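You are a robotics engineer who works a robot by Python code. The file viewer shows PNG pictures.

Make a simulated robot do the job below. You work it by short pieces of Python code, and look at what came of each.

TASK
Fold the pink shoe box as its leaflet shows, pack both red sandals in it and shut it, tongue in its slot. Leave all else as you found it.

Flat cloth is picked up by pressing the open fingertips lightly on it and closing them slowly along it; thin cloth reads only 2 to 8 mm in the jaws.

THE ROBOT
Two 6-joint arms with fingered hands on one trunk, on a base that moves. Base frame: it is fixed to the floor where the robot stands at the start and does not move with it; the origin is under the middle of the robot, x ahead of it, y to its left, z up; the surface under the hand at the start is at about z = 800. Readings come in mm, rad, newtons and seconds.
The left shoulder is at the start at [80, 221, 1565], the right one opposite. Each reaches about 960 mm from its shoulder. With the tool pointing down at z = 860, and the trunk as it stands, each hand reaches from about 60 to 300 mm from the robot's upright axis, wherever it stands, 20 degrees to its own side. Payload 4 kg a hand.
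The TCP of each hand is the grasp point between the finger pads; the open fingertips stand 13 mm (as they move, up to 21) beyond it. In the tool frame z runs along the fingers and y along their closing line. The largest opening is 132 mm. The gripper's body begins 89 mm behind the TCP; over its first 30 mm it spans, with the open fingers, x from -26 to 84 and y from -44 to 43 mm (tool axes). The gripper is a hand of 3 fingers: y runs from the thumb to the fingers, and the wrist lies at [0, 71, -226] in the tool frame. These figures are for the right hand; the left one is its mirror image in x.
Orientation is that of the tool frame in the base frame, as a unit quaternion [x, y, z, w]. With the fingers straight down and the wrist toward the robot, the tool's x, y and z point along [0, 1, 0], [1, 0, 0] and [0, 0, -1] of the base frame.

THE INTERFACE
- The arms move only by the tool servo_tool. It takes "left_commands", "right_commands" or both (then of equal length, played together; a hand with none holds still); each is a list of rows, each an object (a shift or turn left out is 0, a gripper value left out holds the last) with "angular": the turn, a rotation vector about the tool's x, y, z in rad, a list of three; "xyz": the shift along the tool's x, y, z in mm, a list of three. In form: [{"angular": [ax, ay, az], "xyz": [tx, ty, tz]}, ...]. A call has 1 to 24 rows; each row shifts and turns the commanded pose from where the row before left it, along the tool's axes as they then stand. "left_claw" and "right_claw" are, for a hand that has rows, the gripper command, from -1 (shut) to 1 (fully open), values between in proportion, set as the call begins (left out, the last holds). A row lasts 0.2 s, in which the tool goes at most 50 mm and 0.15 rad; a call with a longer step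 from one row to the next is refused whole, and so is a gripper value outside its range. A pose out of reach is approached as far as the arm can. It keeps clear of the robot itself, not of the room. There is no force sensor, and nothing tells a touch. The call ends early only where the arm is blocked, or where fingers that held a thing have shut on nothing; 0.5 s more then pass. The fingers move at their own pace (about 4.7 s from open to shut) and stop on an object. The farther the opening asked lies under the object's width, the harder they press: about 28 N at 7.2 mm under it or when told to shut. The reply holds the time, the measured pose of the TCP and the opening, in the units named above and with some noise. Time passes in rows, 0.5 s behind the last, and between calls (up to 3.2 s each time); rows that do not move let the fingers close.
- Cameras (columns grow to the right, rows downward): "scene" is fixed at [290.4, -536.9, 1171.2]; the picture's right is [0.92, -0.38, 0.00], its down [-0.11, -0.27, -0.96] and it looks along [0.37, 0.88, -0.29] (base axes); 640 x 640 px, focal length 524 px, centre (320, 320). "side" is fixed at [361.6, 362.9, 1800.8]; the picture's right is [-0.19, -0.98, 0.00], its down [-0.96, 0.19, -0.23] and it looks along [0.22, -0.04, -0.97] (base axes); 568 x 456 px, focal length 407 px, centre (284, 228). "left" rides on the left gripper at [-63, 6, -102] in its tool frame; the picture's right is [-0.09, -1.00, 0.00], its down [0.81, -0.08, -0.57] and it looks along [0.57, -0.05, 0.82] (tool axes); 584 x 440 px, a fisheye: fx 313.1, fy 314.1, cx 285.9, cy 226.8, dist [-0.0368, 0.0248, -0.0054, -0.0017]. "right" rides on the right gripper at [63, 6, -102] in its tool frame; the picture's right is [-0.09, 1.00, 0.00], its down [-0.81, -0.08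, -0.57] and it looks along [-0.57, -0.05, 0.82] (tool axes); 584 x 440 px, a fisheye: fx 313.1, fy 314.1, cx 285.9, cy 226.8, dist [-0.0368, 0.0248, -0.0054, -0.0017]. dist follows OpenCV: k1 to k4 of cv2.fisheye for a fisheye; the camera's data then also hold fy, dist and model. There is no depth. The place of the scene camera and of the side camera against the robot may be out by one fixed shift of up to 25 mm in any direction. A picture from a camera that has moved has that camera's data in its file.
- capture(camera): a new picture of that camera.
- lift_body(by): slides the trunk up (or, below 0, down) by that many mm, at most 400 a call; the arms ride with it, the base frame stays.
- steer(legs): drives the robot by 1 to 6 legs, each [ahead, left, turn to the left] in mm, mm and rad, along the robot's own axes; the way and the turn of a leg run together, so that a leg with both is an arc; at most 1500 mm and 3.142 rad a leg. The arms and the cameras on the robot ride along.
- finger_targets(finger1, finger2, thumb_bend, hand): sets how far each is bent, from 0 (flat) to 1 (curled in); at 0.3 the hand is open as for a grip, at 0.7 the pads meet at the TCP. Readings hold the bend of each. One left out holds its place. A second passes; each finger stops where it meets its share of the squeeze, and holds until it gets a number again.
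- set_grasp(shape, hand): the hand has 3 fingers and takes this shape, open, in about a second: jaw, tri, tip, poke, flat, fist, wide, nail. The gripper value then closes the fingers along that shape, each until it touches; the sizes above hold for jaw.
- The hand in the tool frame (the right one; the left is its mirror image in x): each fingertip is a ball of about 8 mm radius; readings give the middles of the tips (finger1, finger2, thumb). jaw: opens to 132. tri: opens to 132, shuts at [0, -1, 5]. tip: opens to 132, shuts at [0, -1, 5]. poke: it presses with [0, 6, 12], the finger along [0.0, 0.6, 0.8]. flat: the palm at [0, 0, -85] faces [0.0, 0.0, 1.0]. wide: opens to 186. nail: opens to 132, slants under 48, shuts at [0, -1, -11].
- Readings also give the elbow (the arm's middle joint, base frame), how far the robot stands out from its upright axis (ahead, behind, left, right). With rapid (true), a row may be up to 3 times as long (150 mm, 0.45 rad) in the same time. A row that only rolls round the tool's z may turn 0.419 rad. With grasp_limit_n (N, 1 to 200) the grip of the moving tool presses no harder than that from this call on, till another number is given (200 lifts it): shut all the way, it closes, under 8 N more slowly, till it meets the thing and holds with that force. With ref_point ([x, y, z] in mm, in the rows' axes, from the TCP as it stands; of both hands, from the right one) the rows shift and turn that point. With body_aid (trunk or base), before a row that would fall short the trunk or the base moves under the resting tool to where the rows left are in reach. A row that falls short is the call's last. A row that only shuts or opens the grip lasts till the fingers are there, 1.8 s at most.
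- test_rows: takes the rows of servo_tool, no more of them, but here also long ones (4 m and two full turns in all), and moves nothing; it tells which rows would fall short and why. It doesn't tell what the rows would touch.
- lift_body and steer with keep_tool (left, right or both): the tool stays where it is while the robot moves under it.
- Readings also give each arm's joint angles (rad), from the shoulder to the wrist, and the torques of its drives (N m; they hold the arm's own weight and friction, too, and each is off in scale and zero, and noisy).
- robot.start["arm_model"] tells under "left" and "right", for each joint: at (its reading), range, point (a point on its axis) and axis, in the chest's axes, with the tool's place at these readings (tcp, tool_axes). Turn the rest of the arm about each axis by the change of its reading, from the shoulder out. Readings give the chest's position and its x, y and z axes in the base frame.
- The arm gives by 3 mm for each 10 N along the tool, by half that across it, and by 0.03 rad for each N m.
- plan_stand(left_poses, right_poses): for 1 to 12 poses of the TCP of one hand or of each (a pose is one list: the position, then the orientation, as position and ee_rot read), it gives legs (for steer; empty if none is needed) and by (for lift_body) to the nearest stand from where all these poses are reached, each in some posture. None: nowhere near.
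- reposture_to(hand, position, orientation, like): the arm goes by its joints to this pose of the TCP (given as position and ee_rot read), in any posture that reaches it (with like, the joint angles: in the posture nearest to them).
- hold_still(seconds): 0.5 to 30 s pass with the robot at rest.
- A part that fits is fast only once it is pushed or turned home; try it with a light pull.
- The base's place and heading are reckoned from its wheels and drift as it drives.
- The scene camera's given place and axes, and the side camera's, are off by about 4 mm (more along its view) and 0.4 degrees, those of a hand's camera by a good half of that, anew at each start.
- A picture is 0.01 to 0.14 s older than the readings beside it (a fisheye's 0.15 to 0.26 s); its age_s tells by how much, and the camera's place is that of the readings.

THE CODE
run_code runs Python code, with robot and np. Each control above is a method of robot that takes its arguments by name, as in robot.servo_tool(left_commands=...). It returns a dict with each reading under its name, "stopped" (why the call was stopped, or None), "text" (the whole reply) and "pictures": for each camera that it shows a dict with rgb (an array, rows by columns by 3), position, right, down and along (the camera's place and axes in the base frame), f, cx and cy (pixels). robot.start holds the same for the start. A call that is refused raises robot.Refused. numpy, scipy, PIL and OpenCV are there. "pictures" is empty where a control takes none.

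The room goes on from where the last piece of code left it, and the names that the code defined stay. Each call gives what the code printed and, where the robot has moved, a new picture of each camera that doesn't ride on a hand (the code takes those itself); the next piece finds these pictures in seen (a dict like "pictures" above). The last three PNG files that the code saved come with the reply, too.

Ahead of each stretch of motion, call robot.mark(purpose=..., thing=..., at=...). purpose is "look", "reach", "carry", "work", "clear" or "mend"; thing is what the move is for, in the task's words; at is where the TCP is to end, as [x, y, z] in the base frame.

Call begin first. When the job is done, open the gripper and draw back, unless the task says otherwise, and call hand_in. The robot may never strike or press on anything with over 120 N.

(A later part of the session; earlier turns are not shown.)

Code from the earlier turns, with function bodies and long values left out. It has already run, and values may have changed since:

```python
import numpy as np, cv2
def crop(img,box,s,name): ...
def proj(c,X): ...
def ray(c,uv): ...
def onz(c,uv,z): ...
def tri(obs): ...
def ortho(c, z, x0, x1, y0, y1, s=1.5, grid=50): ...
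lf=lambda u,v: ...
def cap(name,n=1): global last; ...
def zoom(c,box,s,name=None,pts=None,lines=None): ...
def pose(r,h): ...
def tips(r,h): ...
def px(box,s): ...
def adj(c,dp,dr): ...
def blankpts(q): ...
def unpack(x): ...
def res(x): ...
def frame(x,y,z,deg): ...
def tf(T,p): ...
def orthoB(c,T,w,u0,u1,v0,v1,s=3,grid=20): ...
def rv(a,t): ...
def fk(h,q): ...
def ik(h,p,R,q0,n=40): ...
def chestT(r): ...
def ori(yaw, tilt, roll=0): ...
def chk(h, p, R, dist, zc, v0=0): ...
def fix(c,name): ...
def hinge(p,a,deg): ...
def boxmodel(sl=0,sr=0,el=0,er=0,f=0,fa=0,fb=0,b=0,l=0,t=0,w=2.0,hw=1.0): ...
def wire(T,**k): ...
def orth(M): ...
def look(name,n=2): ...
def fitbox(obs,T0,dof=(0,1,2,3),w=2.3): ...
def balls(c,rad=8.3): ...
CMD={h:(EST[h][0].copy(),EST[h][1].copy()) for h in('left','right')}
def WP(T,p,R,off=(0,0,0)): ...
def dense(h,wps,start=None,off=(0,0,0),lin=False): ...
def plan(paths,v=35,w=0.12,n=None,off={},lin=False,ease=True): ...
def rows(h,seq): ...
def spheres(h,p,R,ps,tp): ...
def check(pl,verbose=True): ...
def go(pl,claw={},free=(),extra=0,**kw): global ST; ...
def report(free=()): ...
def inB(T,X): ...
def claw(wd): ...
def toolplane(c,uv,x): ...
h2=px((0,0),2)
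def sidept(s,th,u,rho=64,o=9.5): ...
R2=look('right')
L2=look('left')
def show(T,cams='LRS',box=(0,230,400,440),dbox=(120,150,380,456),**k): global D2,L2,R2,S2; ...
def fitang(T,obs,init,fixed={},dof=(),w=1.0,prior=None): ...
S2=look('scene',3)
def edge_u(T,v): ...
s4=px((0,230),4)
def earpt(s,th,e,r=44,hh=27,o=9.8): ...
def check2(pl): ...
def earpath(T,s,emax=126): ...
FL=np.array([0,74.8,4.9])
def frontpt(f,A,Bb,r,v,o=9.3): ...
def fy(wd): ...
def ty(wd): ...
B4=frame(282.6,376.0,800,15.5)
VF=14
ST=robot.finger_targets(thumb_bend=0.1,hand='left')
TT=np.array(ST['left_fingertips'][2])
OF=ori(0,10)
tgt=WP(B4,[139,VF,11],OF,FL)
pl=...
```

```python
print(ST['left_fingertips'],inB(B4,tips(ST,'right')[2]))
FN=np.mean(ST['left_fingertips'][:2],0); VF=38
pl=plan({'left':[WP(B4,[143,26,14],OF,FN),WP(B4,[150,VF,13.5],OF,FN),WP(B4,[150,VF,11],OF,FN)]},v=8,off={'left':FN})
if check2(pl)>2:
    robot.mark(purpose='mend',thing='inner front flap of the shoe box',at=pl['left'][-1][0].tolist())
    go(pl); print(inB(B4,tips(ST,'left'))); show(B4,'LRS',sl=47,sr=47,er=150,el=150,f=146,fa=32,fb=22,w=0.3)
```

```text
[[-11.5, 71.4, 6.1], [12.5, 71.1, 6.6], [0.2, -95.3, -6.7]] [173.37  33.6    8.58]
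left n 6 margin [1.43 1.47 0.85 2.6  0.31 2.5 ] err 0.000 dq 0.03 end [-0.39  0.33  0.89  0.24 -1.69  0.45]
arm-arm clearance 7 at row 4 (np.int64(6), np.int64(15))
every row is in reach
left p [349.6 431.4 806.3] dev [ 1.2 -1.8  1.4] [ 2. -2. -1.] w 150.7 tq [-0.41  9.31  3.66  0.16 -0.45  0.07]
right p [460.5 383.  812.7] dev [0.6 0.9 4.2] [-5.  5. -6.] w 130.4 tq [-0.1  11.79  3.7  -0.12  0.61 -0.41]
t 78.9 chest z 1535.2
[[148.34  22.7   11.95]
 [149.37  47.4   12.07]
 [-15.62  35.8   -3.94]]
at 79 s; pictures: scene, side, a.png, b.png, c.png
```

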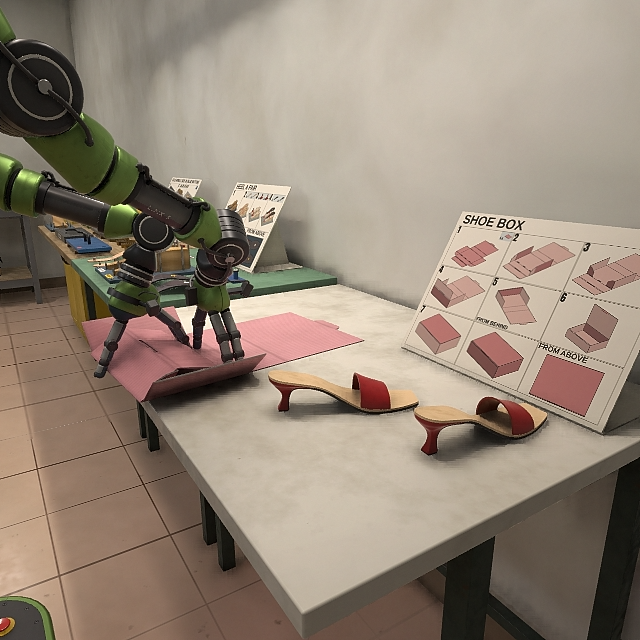

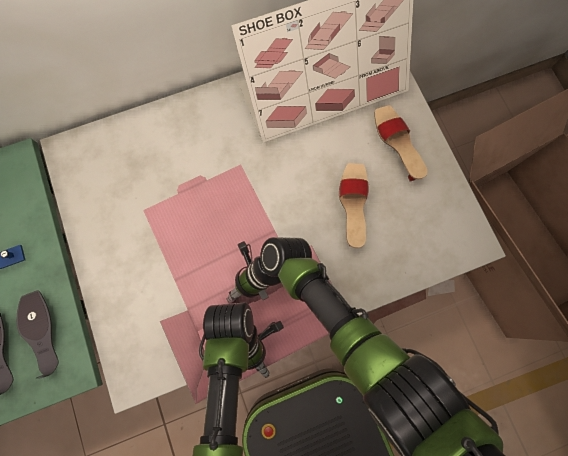

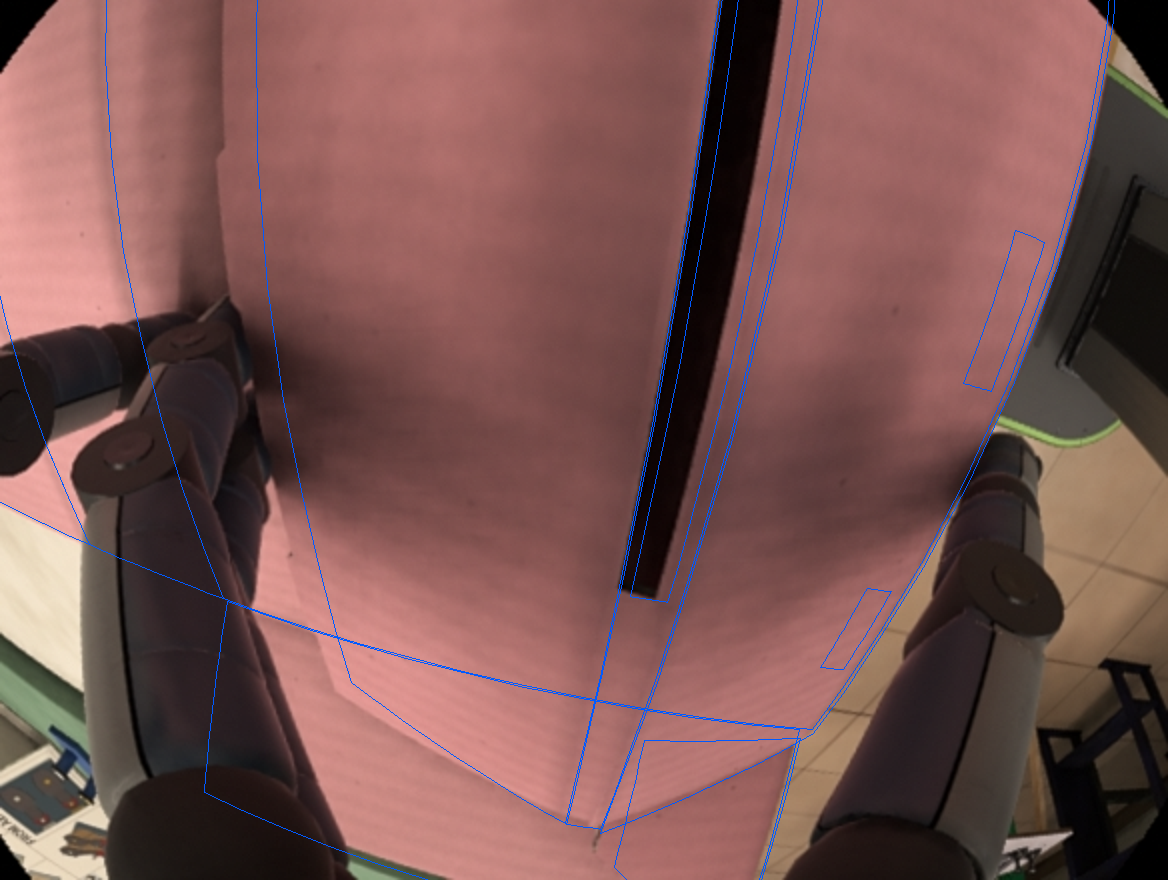

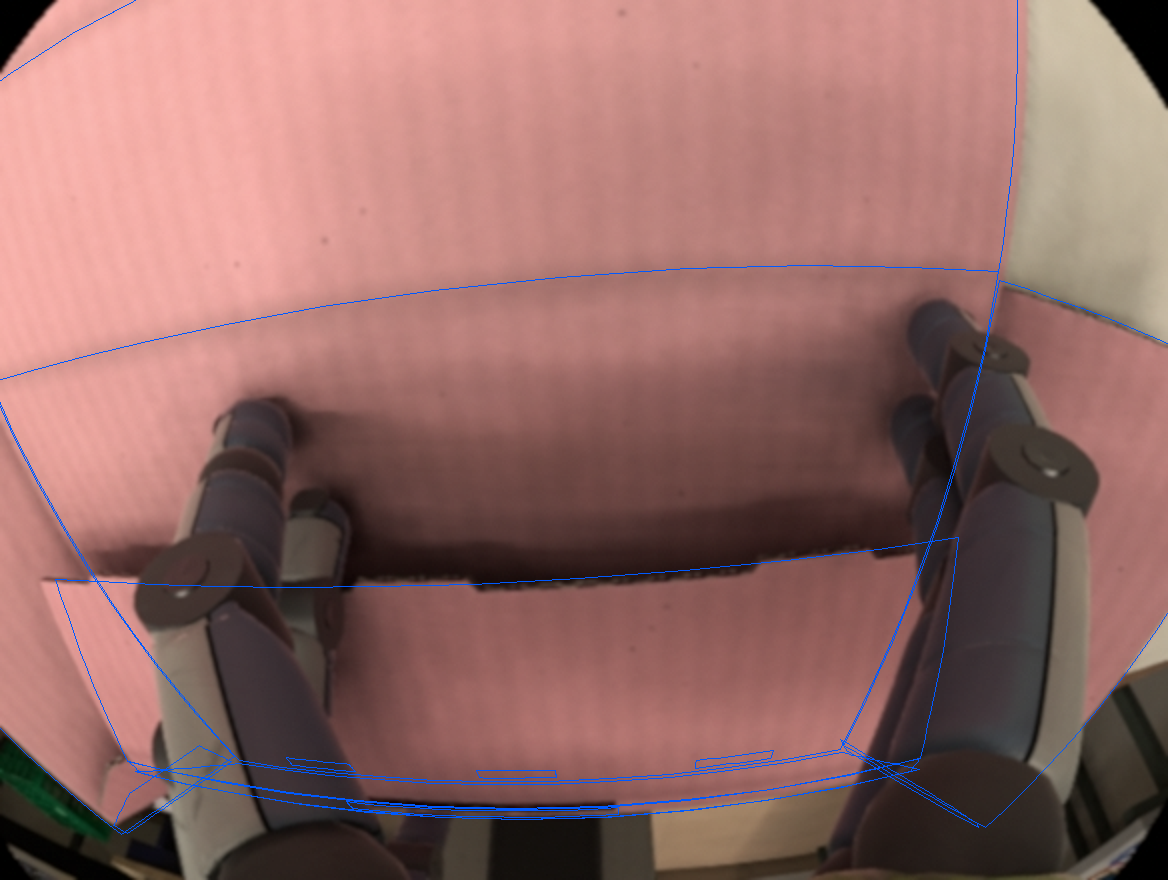

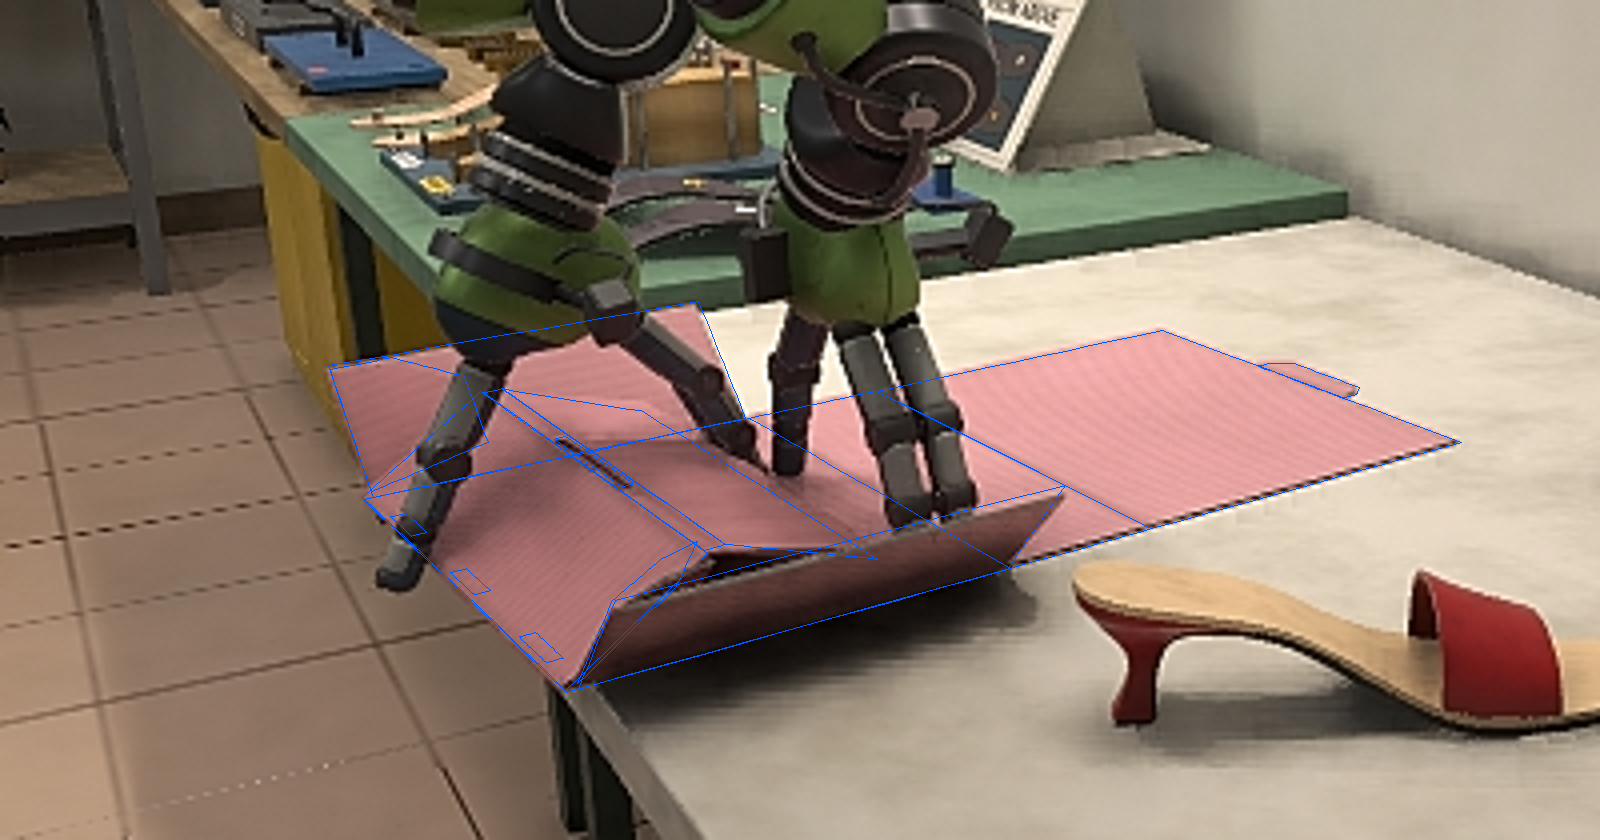

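```python
FN=np.mean(ST['left_fingertips'][:2],0); VF=37
pl=plan({'left':[WP(B4,[130,VF,11],OF,FN),WP(B4,[92,VF,12],ori(0,8),FN)]},v=8,off={'left':FN})
if check2(pl)>2:
    robot.mark(purpose='work',thing='inner front flap of the shoe box',at=pl['left'][-1][0].tolist())
    go(pl); print(inB(B4,tips(ST,'left'))); show(B4,'LRS',sl=60,sr=60,er=105,el=105,f=104,fa=65,fb=52,w=0.3)
```

```text
left n 9 margin [1.43 1.33 0.87 2.58 0.23 2.48] err 0.000 dq 0.04 end [-0.44  0.18  1.11  0.28 -1.78  0.52]
arm-arm clearance 14 at row 0 (np.int64(6), np.int64(14))
every row is in reach
left p [295.4 416.9 810.2] dev [ 1.2 -1.1  1.3] [ 2. -6.  1.] w 151.6 tq [-0.99  7.48  4.2   0.55 -0.85 -0.03]
right p [460.6 382.9 812.9] dev [0.7 0.8 4.4] [-3.  5. -4.] w 131.6 tq [-0.34 11.5   2.72 -0.08  0.59 -0.34]
t 81.3 chest z 1535.2
[[ 94.06  23.78  14.83]
 [ 94.44  47.98  14.08]
 [-72.    36.07   2.99]]
at 81 s; pictures: scene, side, a.png, b.png, c.png
```

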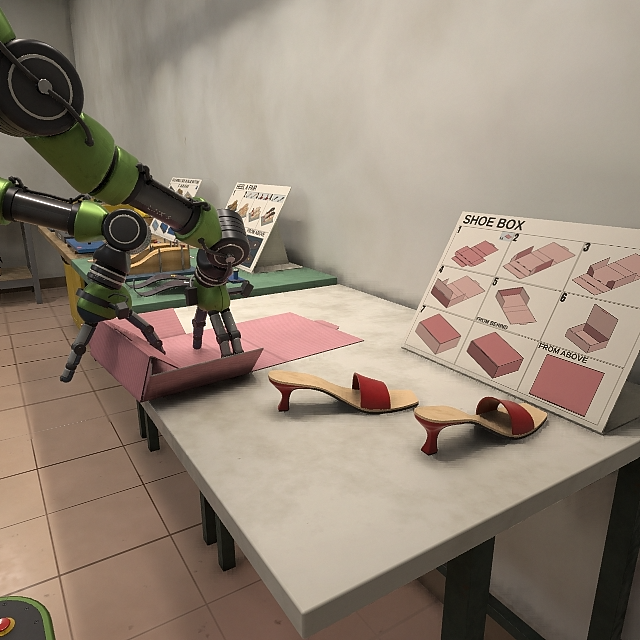

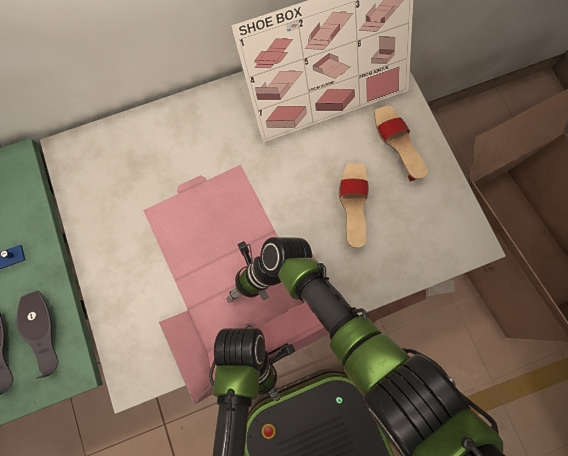

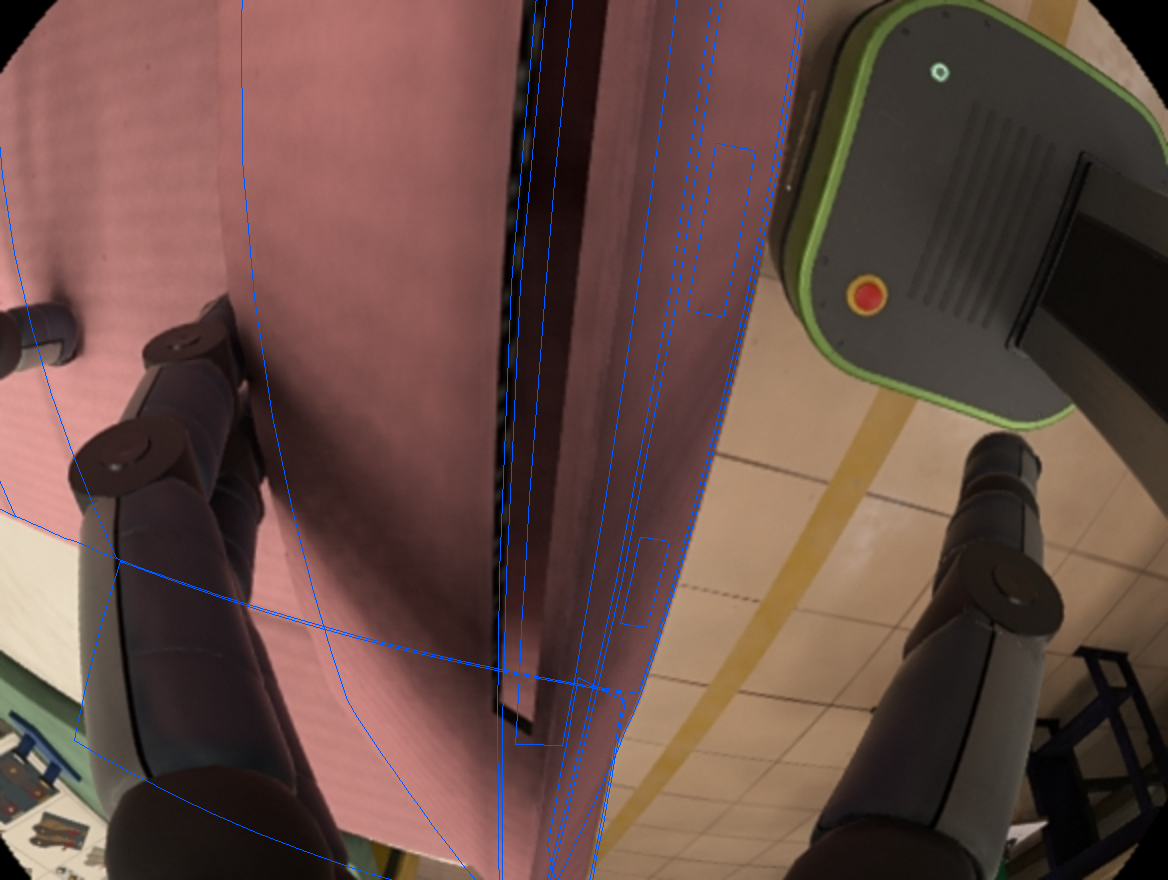

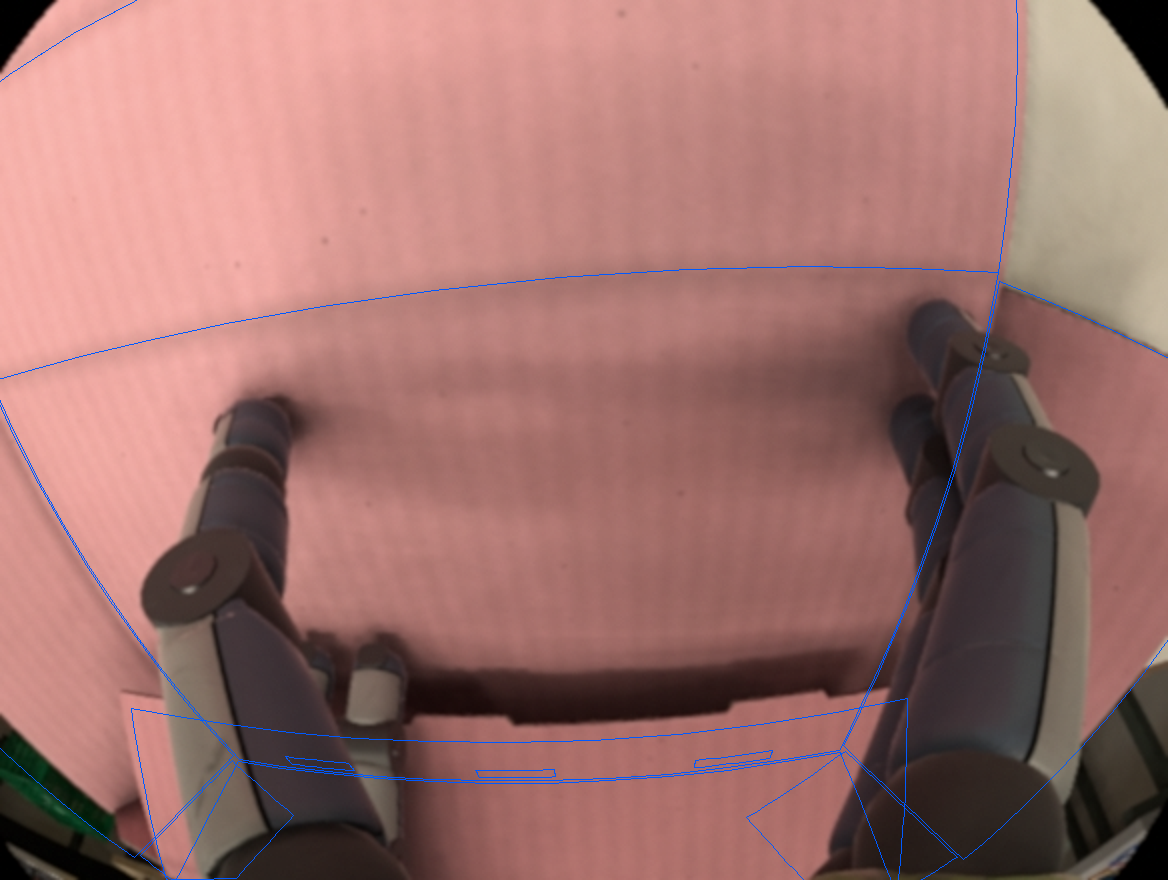

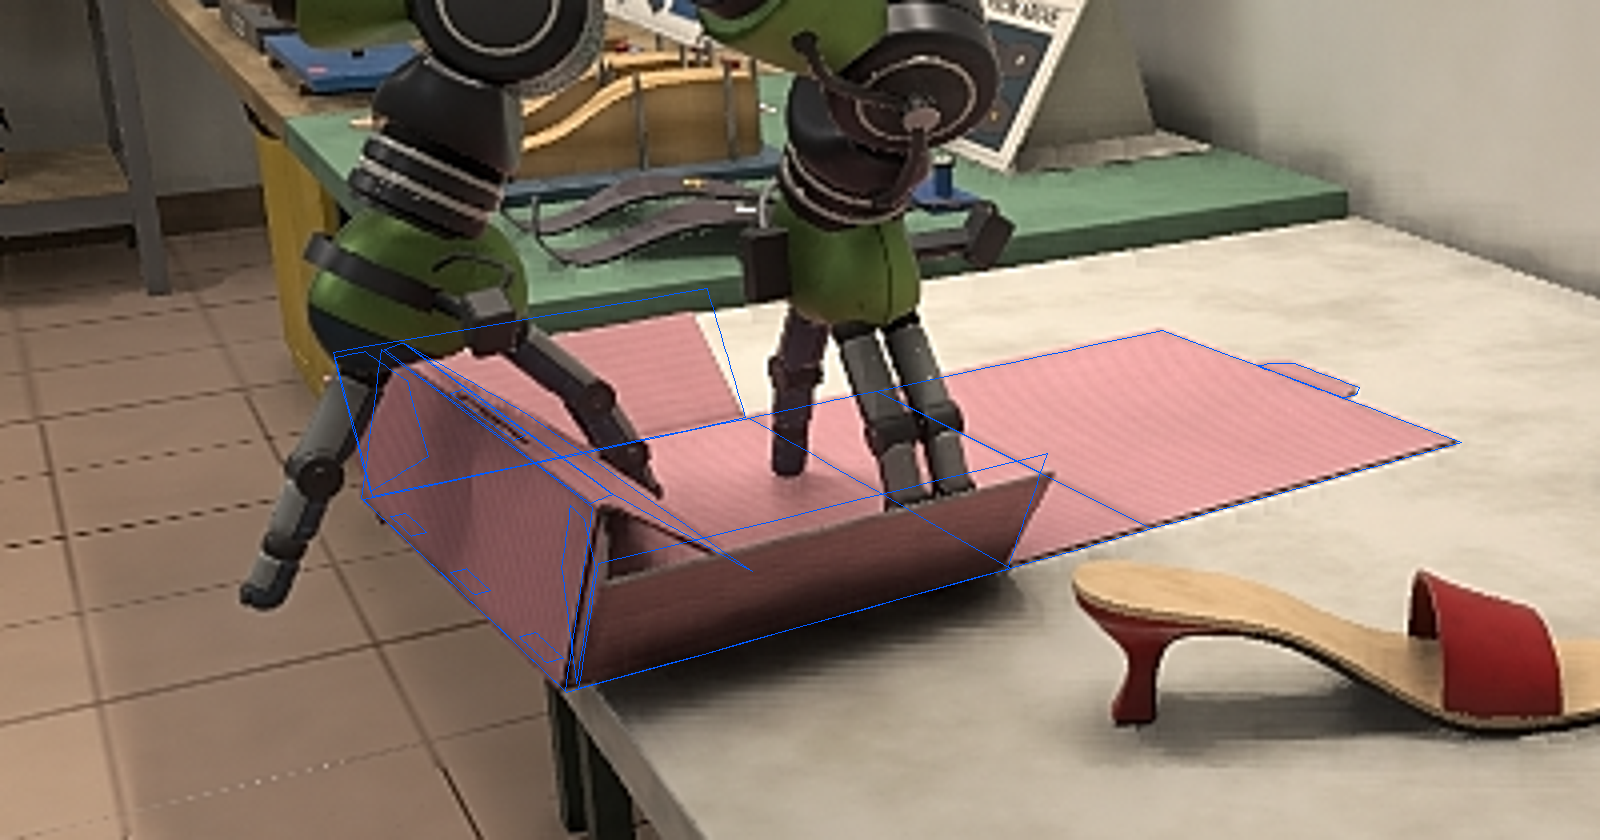

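```python
FN=np.mean(ST['left_fingertips'][:2],0)
pl=plan({'left':[WP(B4,[58,VF,9.5],ori(0,8),FN)]},v=8,off={'left':FN})
robot.mark(purpose='work',thing='inner front flap of the shoe box',at=pl['left'][-1][0].tolist())
go(pl)
ST=robot.finger_targets(thumb_bend=0.7,hand='left'); print(ST['left_fingertips'],ST['left_bend'],inB(B4,tips(ST,'left'))); report()
show(B4,'LRS',sl=55,sr=60,er=90,el=90,f=84,fa=75,fb=65,w=0.3)
```

```text
left p [263.5 407.5 805.9] dev [ 3.4 -0.9  0.2] [ 1. -0.  4.] w 152.8 tq [-1.66  4.4   3.37  1.42 -1.47  0.06]
right p [460.4 382.9 812.8] dev [0.5 0.8 4.3] [-5.  7.  0.] w 131.2 tq [ 0.39 12.6   3.27 -0.05  1.   -0.43]
t 83.0 chest z 1535.2
[[-11.5, 71.7, 6.1], [12.7, 71.5, 6.7], [-0.5, -12.6, 7.0]] [0.31, 0.31, 0.7] [[ 61.3   24.61  10.06]
 [ 61.13  48.81   9.43]
 [-22.09  35.4   -2.47]]
left p [262.8 407.8 806.2] dev [ 2.7 -0.6  0.5] [-1.  1.  2.] w 70.9 tq [-1.27  5.17  3.92  1.2  -1.6   0.13]
right p [460.3 383.  812.8] dev [0.4 0.9 4.3] [-5.  1.  0.] w 131.7 tq [ 0.81 11.14  2.03  0.03  0.95 -0.42]
t 84.4 chest z 1535.2
at 84 s; pictures: scene, side, a.png, b.png, c.png
```

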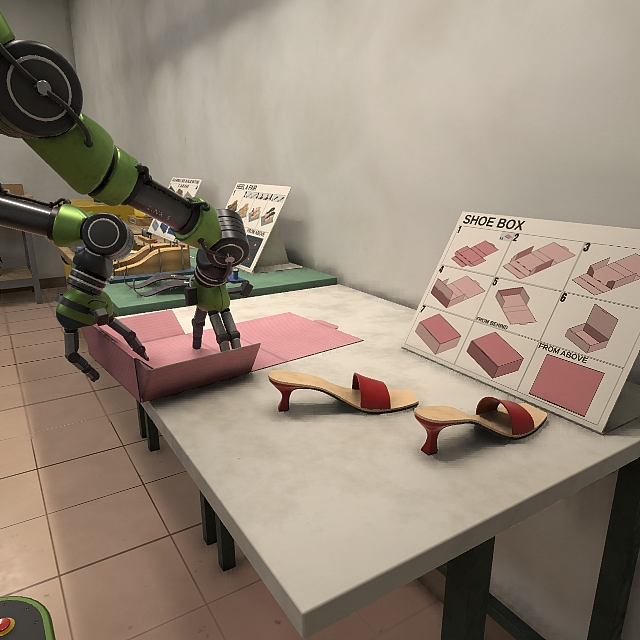

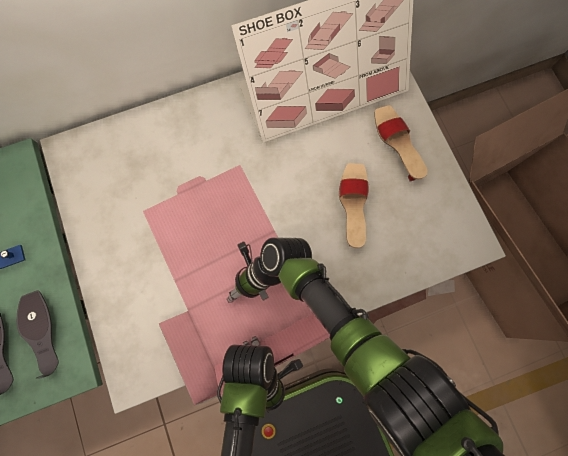

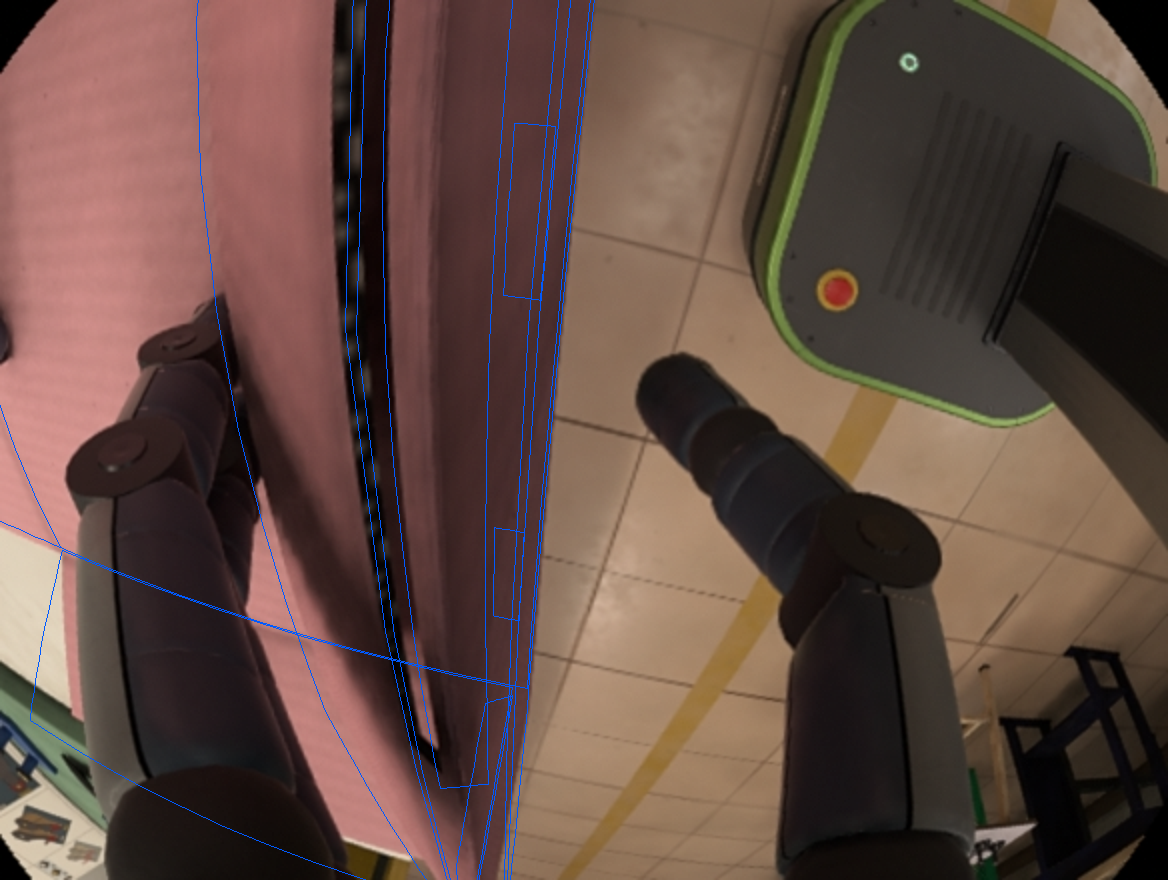

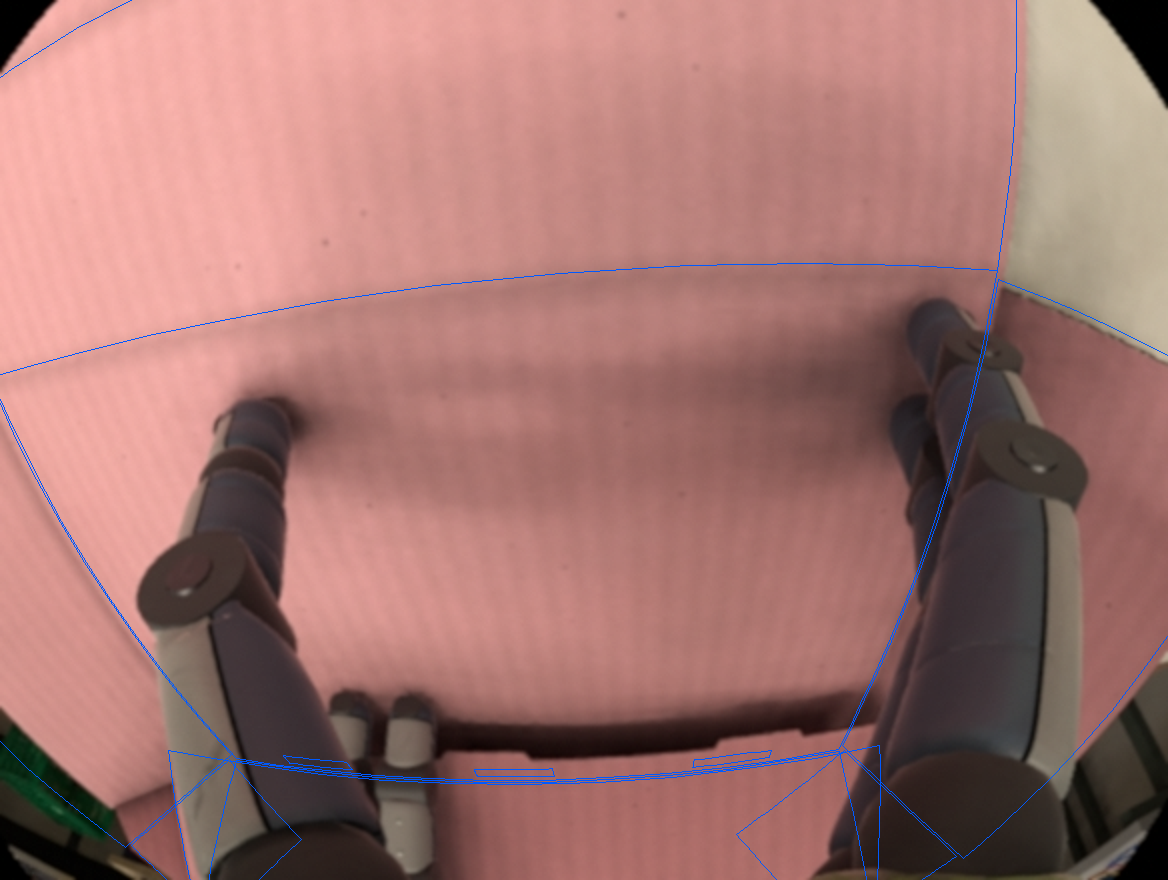

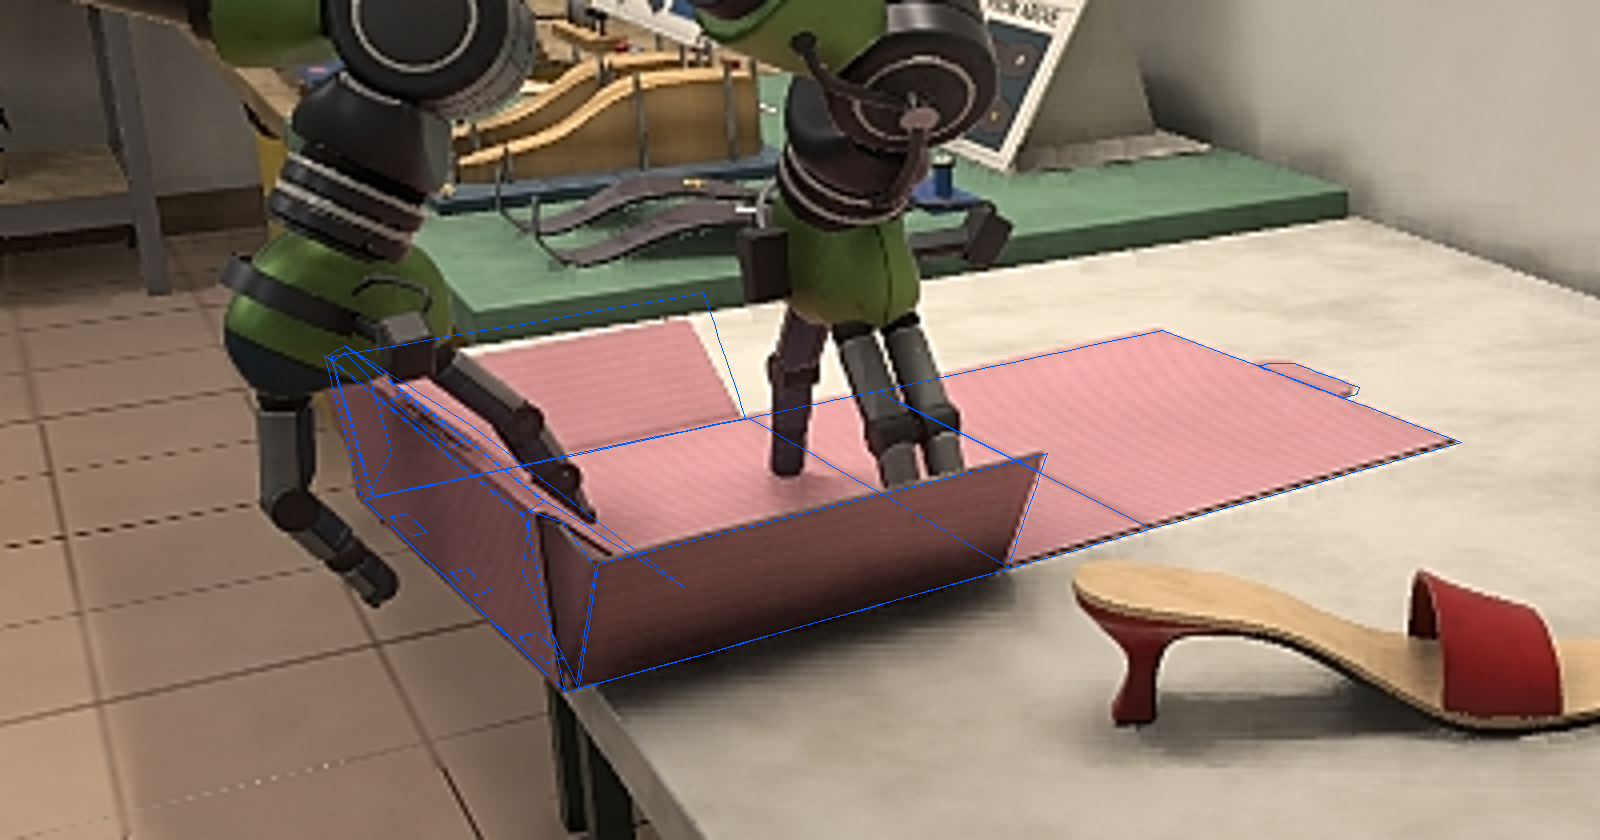

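```python
D2=look('side',6); R2=look('right',4)
k,_=fitang(B4,[(S2,'front',3,s4(537,510)),(S2,'sideL',2,s4(688,317)),(S2,'sideR',2,s4(1044,455)),(R2,'sideL',3,h2(114,806)),(R2,'inner',2,h2(158,740)),(L2,'slotT',1,h2(441,768))],dict(f=87,fa=75,fb=65,sl=32,sr=60),w=0.5)
zoom(D2,(150,300,290,420),10,'a.png'); zoom(R2,(0,330,160,440),8,'b.png',None,[tf(B4,np.vstack([p,p[:1]])) for n,p in boxmodel(el=100,**k).items() if n in('earL','inner')]); zoom(S2,(70,305,200,410),10,'c.png')
```

```text
{'f': 88.1, 'fa': 91.0, 'fb': 42.1, 'sl': 34.7, 'sr': 60.1} [282.6 376.  800.   15.5] res [ 0.6  1.1  1.2  0.4  0.7 -0.4 -1.   0.2 -0.3 -0.8  0.1  0.8]
at 84 s; pictures: a.png, b.png, c.png
```

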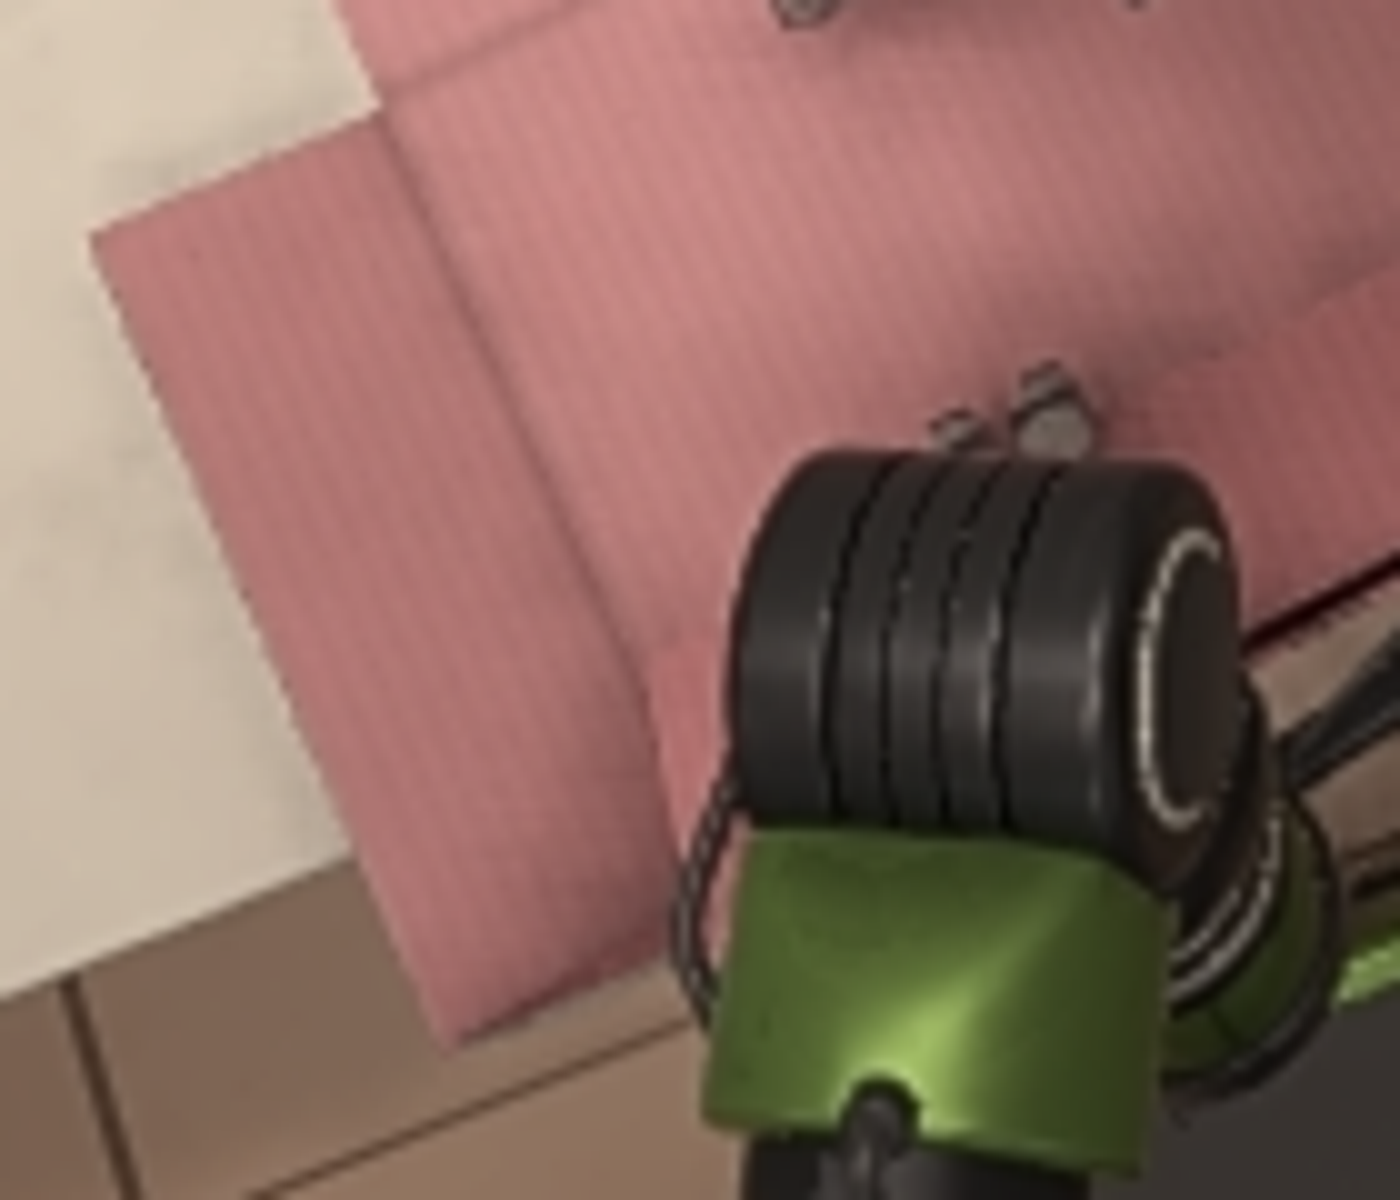

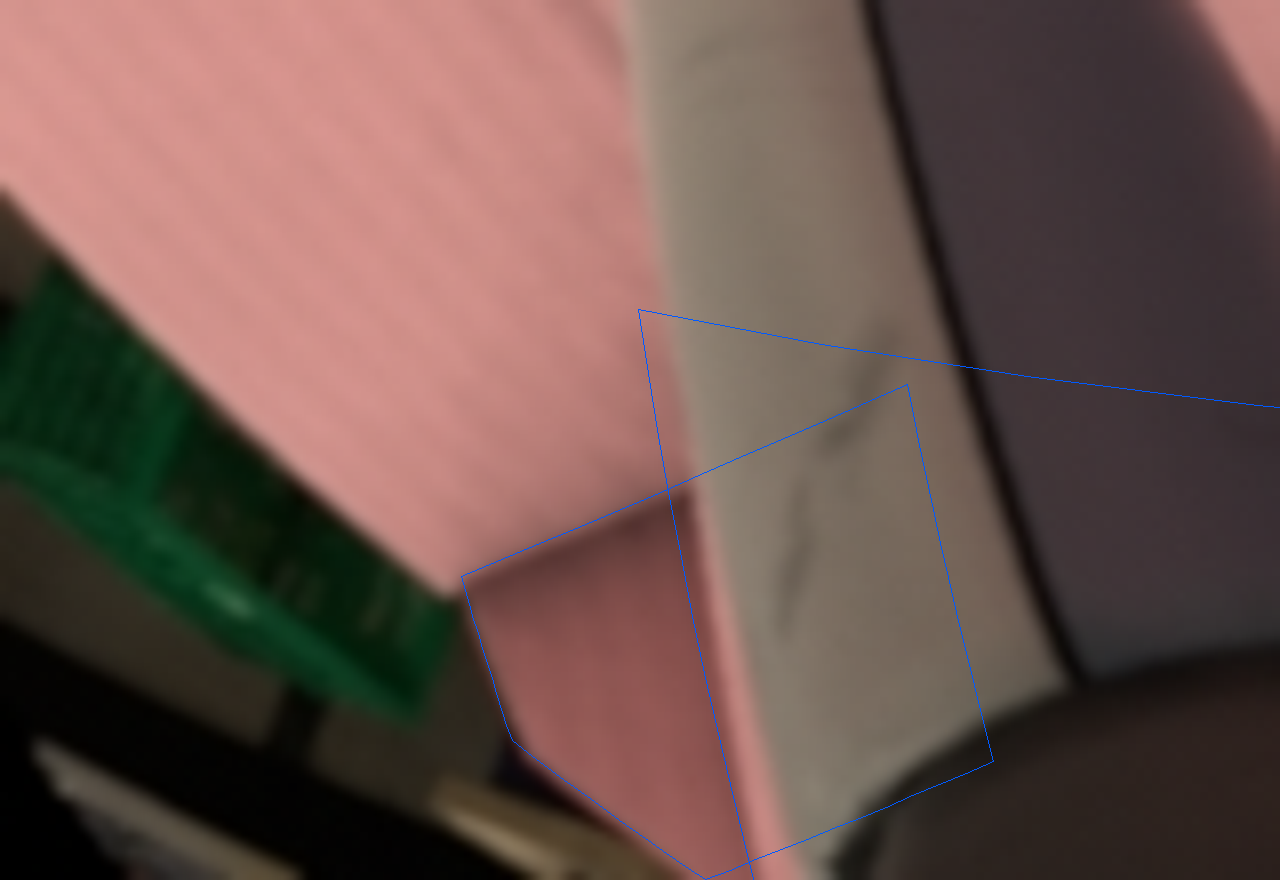

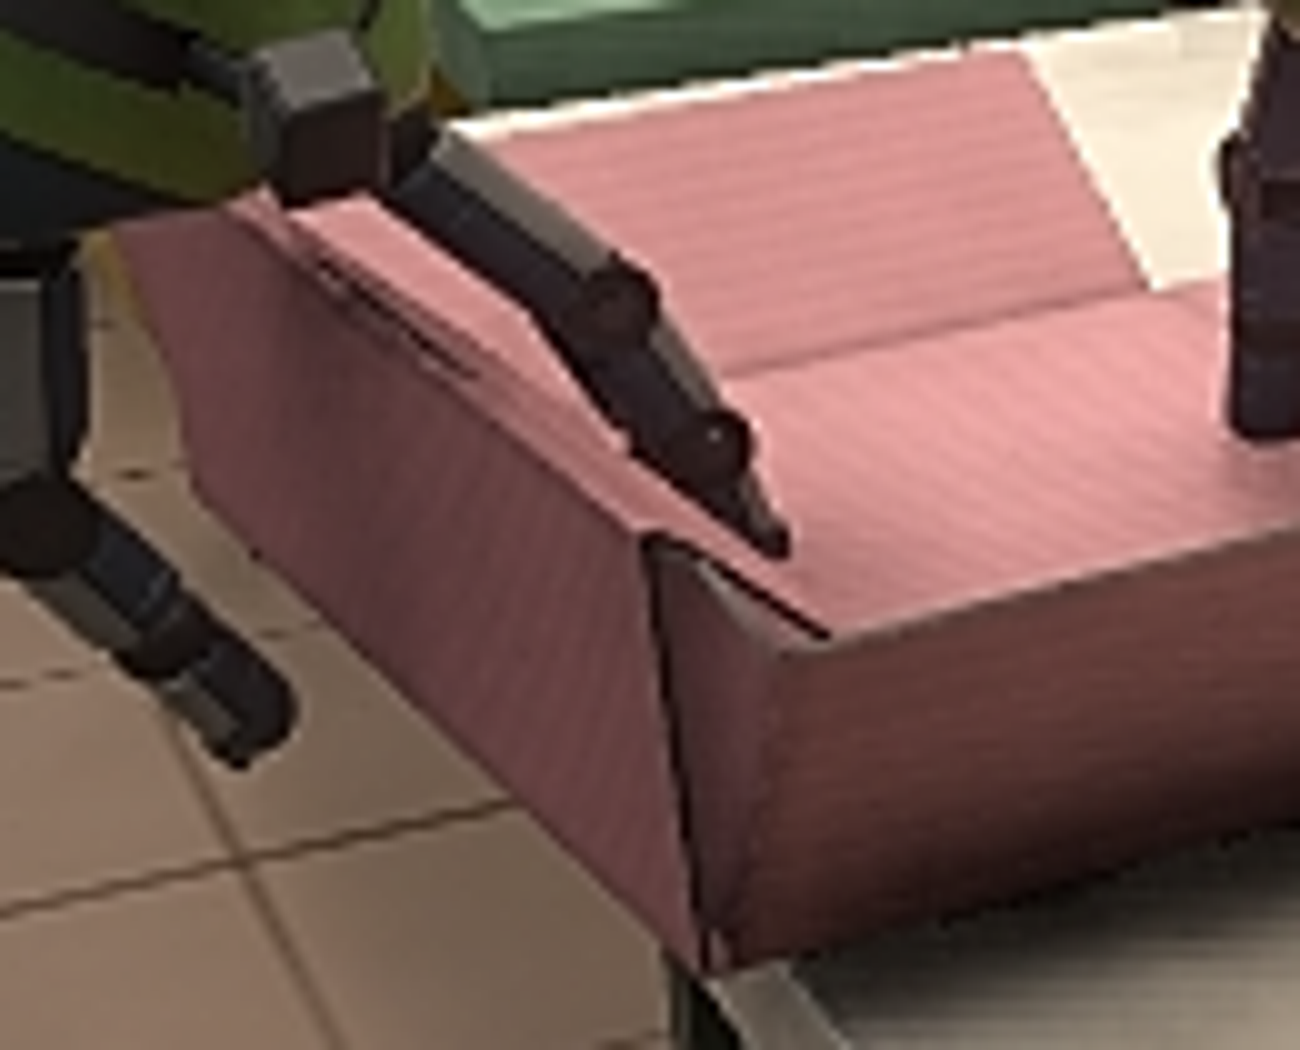

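```python
pl=plan({'left':[WP(B4,[46,VF,10.5],ori(0,8),FN)]},v=6,off={'left':FN},n=2)
robot.mark(purpose='work',thing='inner front flap of the shoe box',at=pl['left'][-1][0].tolist())
go(pl)
ST=robot.finger_targets(thumb_bend=1.0,hand='left'); print(ST['left_fingertips'],ST['left_bend'],inB(B4,tips(ST,'left'))); report()
show(B4,'LRS',sl=35,sr=60,er=90,el=90,f=84,fa=90,fb=58,w=0.3)
```

```text
left p [250.1 404.9 806.3] dev [ 1.5 -0.3 -0.4] [ 1. -0.  2.] w 69.2 tq [-1.96  4.95  4.64  1.39 -1.38  0.11]
right p [460.  382.9 812.8] dev [0.1 0.8 4.3] [-5.  1.  2.] w 131.7 tq [ 0.27 13.68  2.8  -0.01  1.   -0.39]
t 85.3 chest z 1535.2
[[-11.9, 75.6, 4.6], [11.5, 75.2, 3.5], [0.1, 17.7, -14.2]] [0.28, 0.28, 0.9] [[ 47.93  26.23  10.34]
 [ 47.37  49.63  11.36]
 [-11.94  38.19  21.39]]
left p [245.8 405.3 805. ] dev [-2.8  0.1 -1.7] [-3.  8.  1.] w 47.1 tq [-0.2  11.34  6.43  0.29  0.46 -0.19]
right p [461.5 382.  813.8] dev [ 1.6 -0.1  5.3] [-1.  1. -4.] w 131.1 tq [-0.22 11.24  1.65 -0.15  0.38 -0.23]
t 86.4 chest z 1535.5
at 86 s; pictures: scene, side, a.png, b.png, c.png
```

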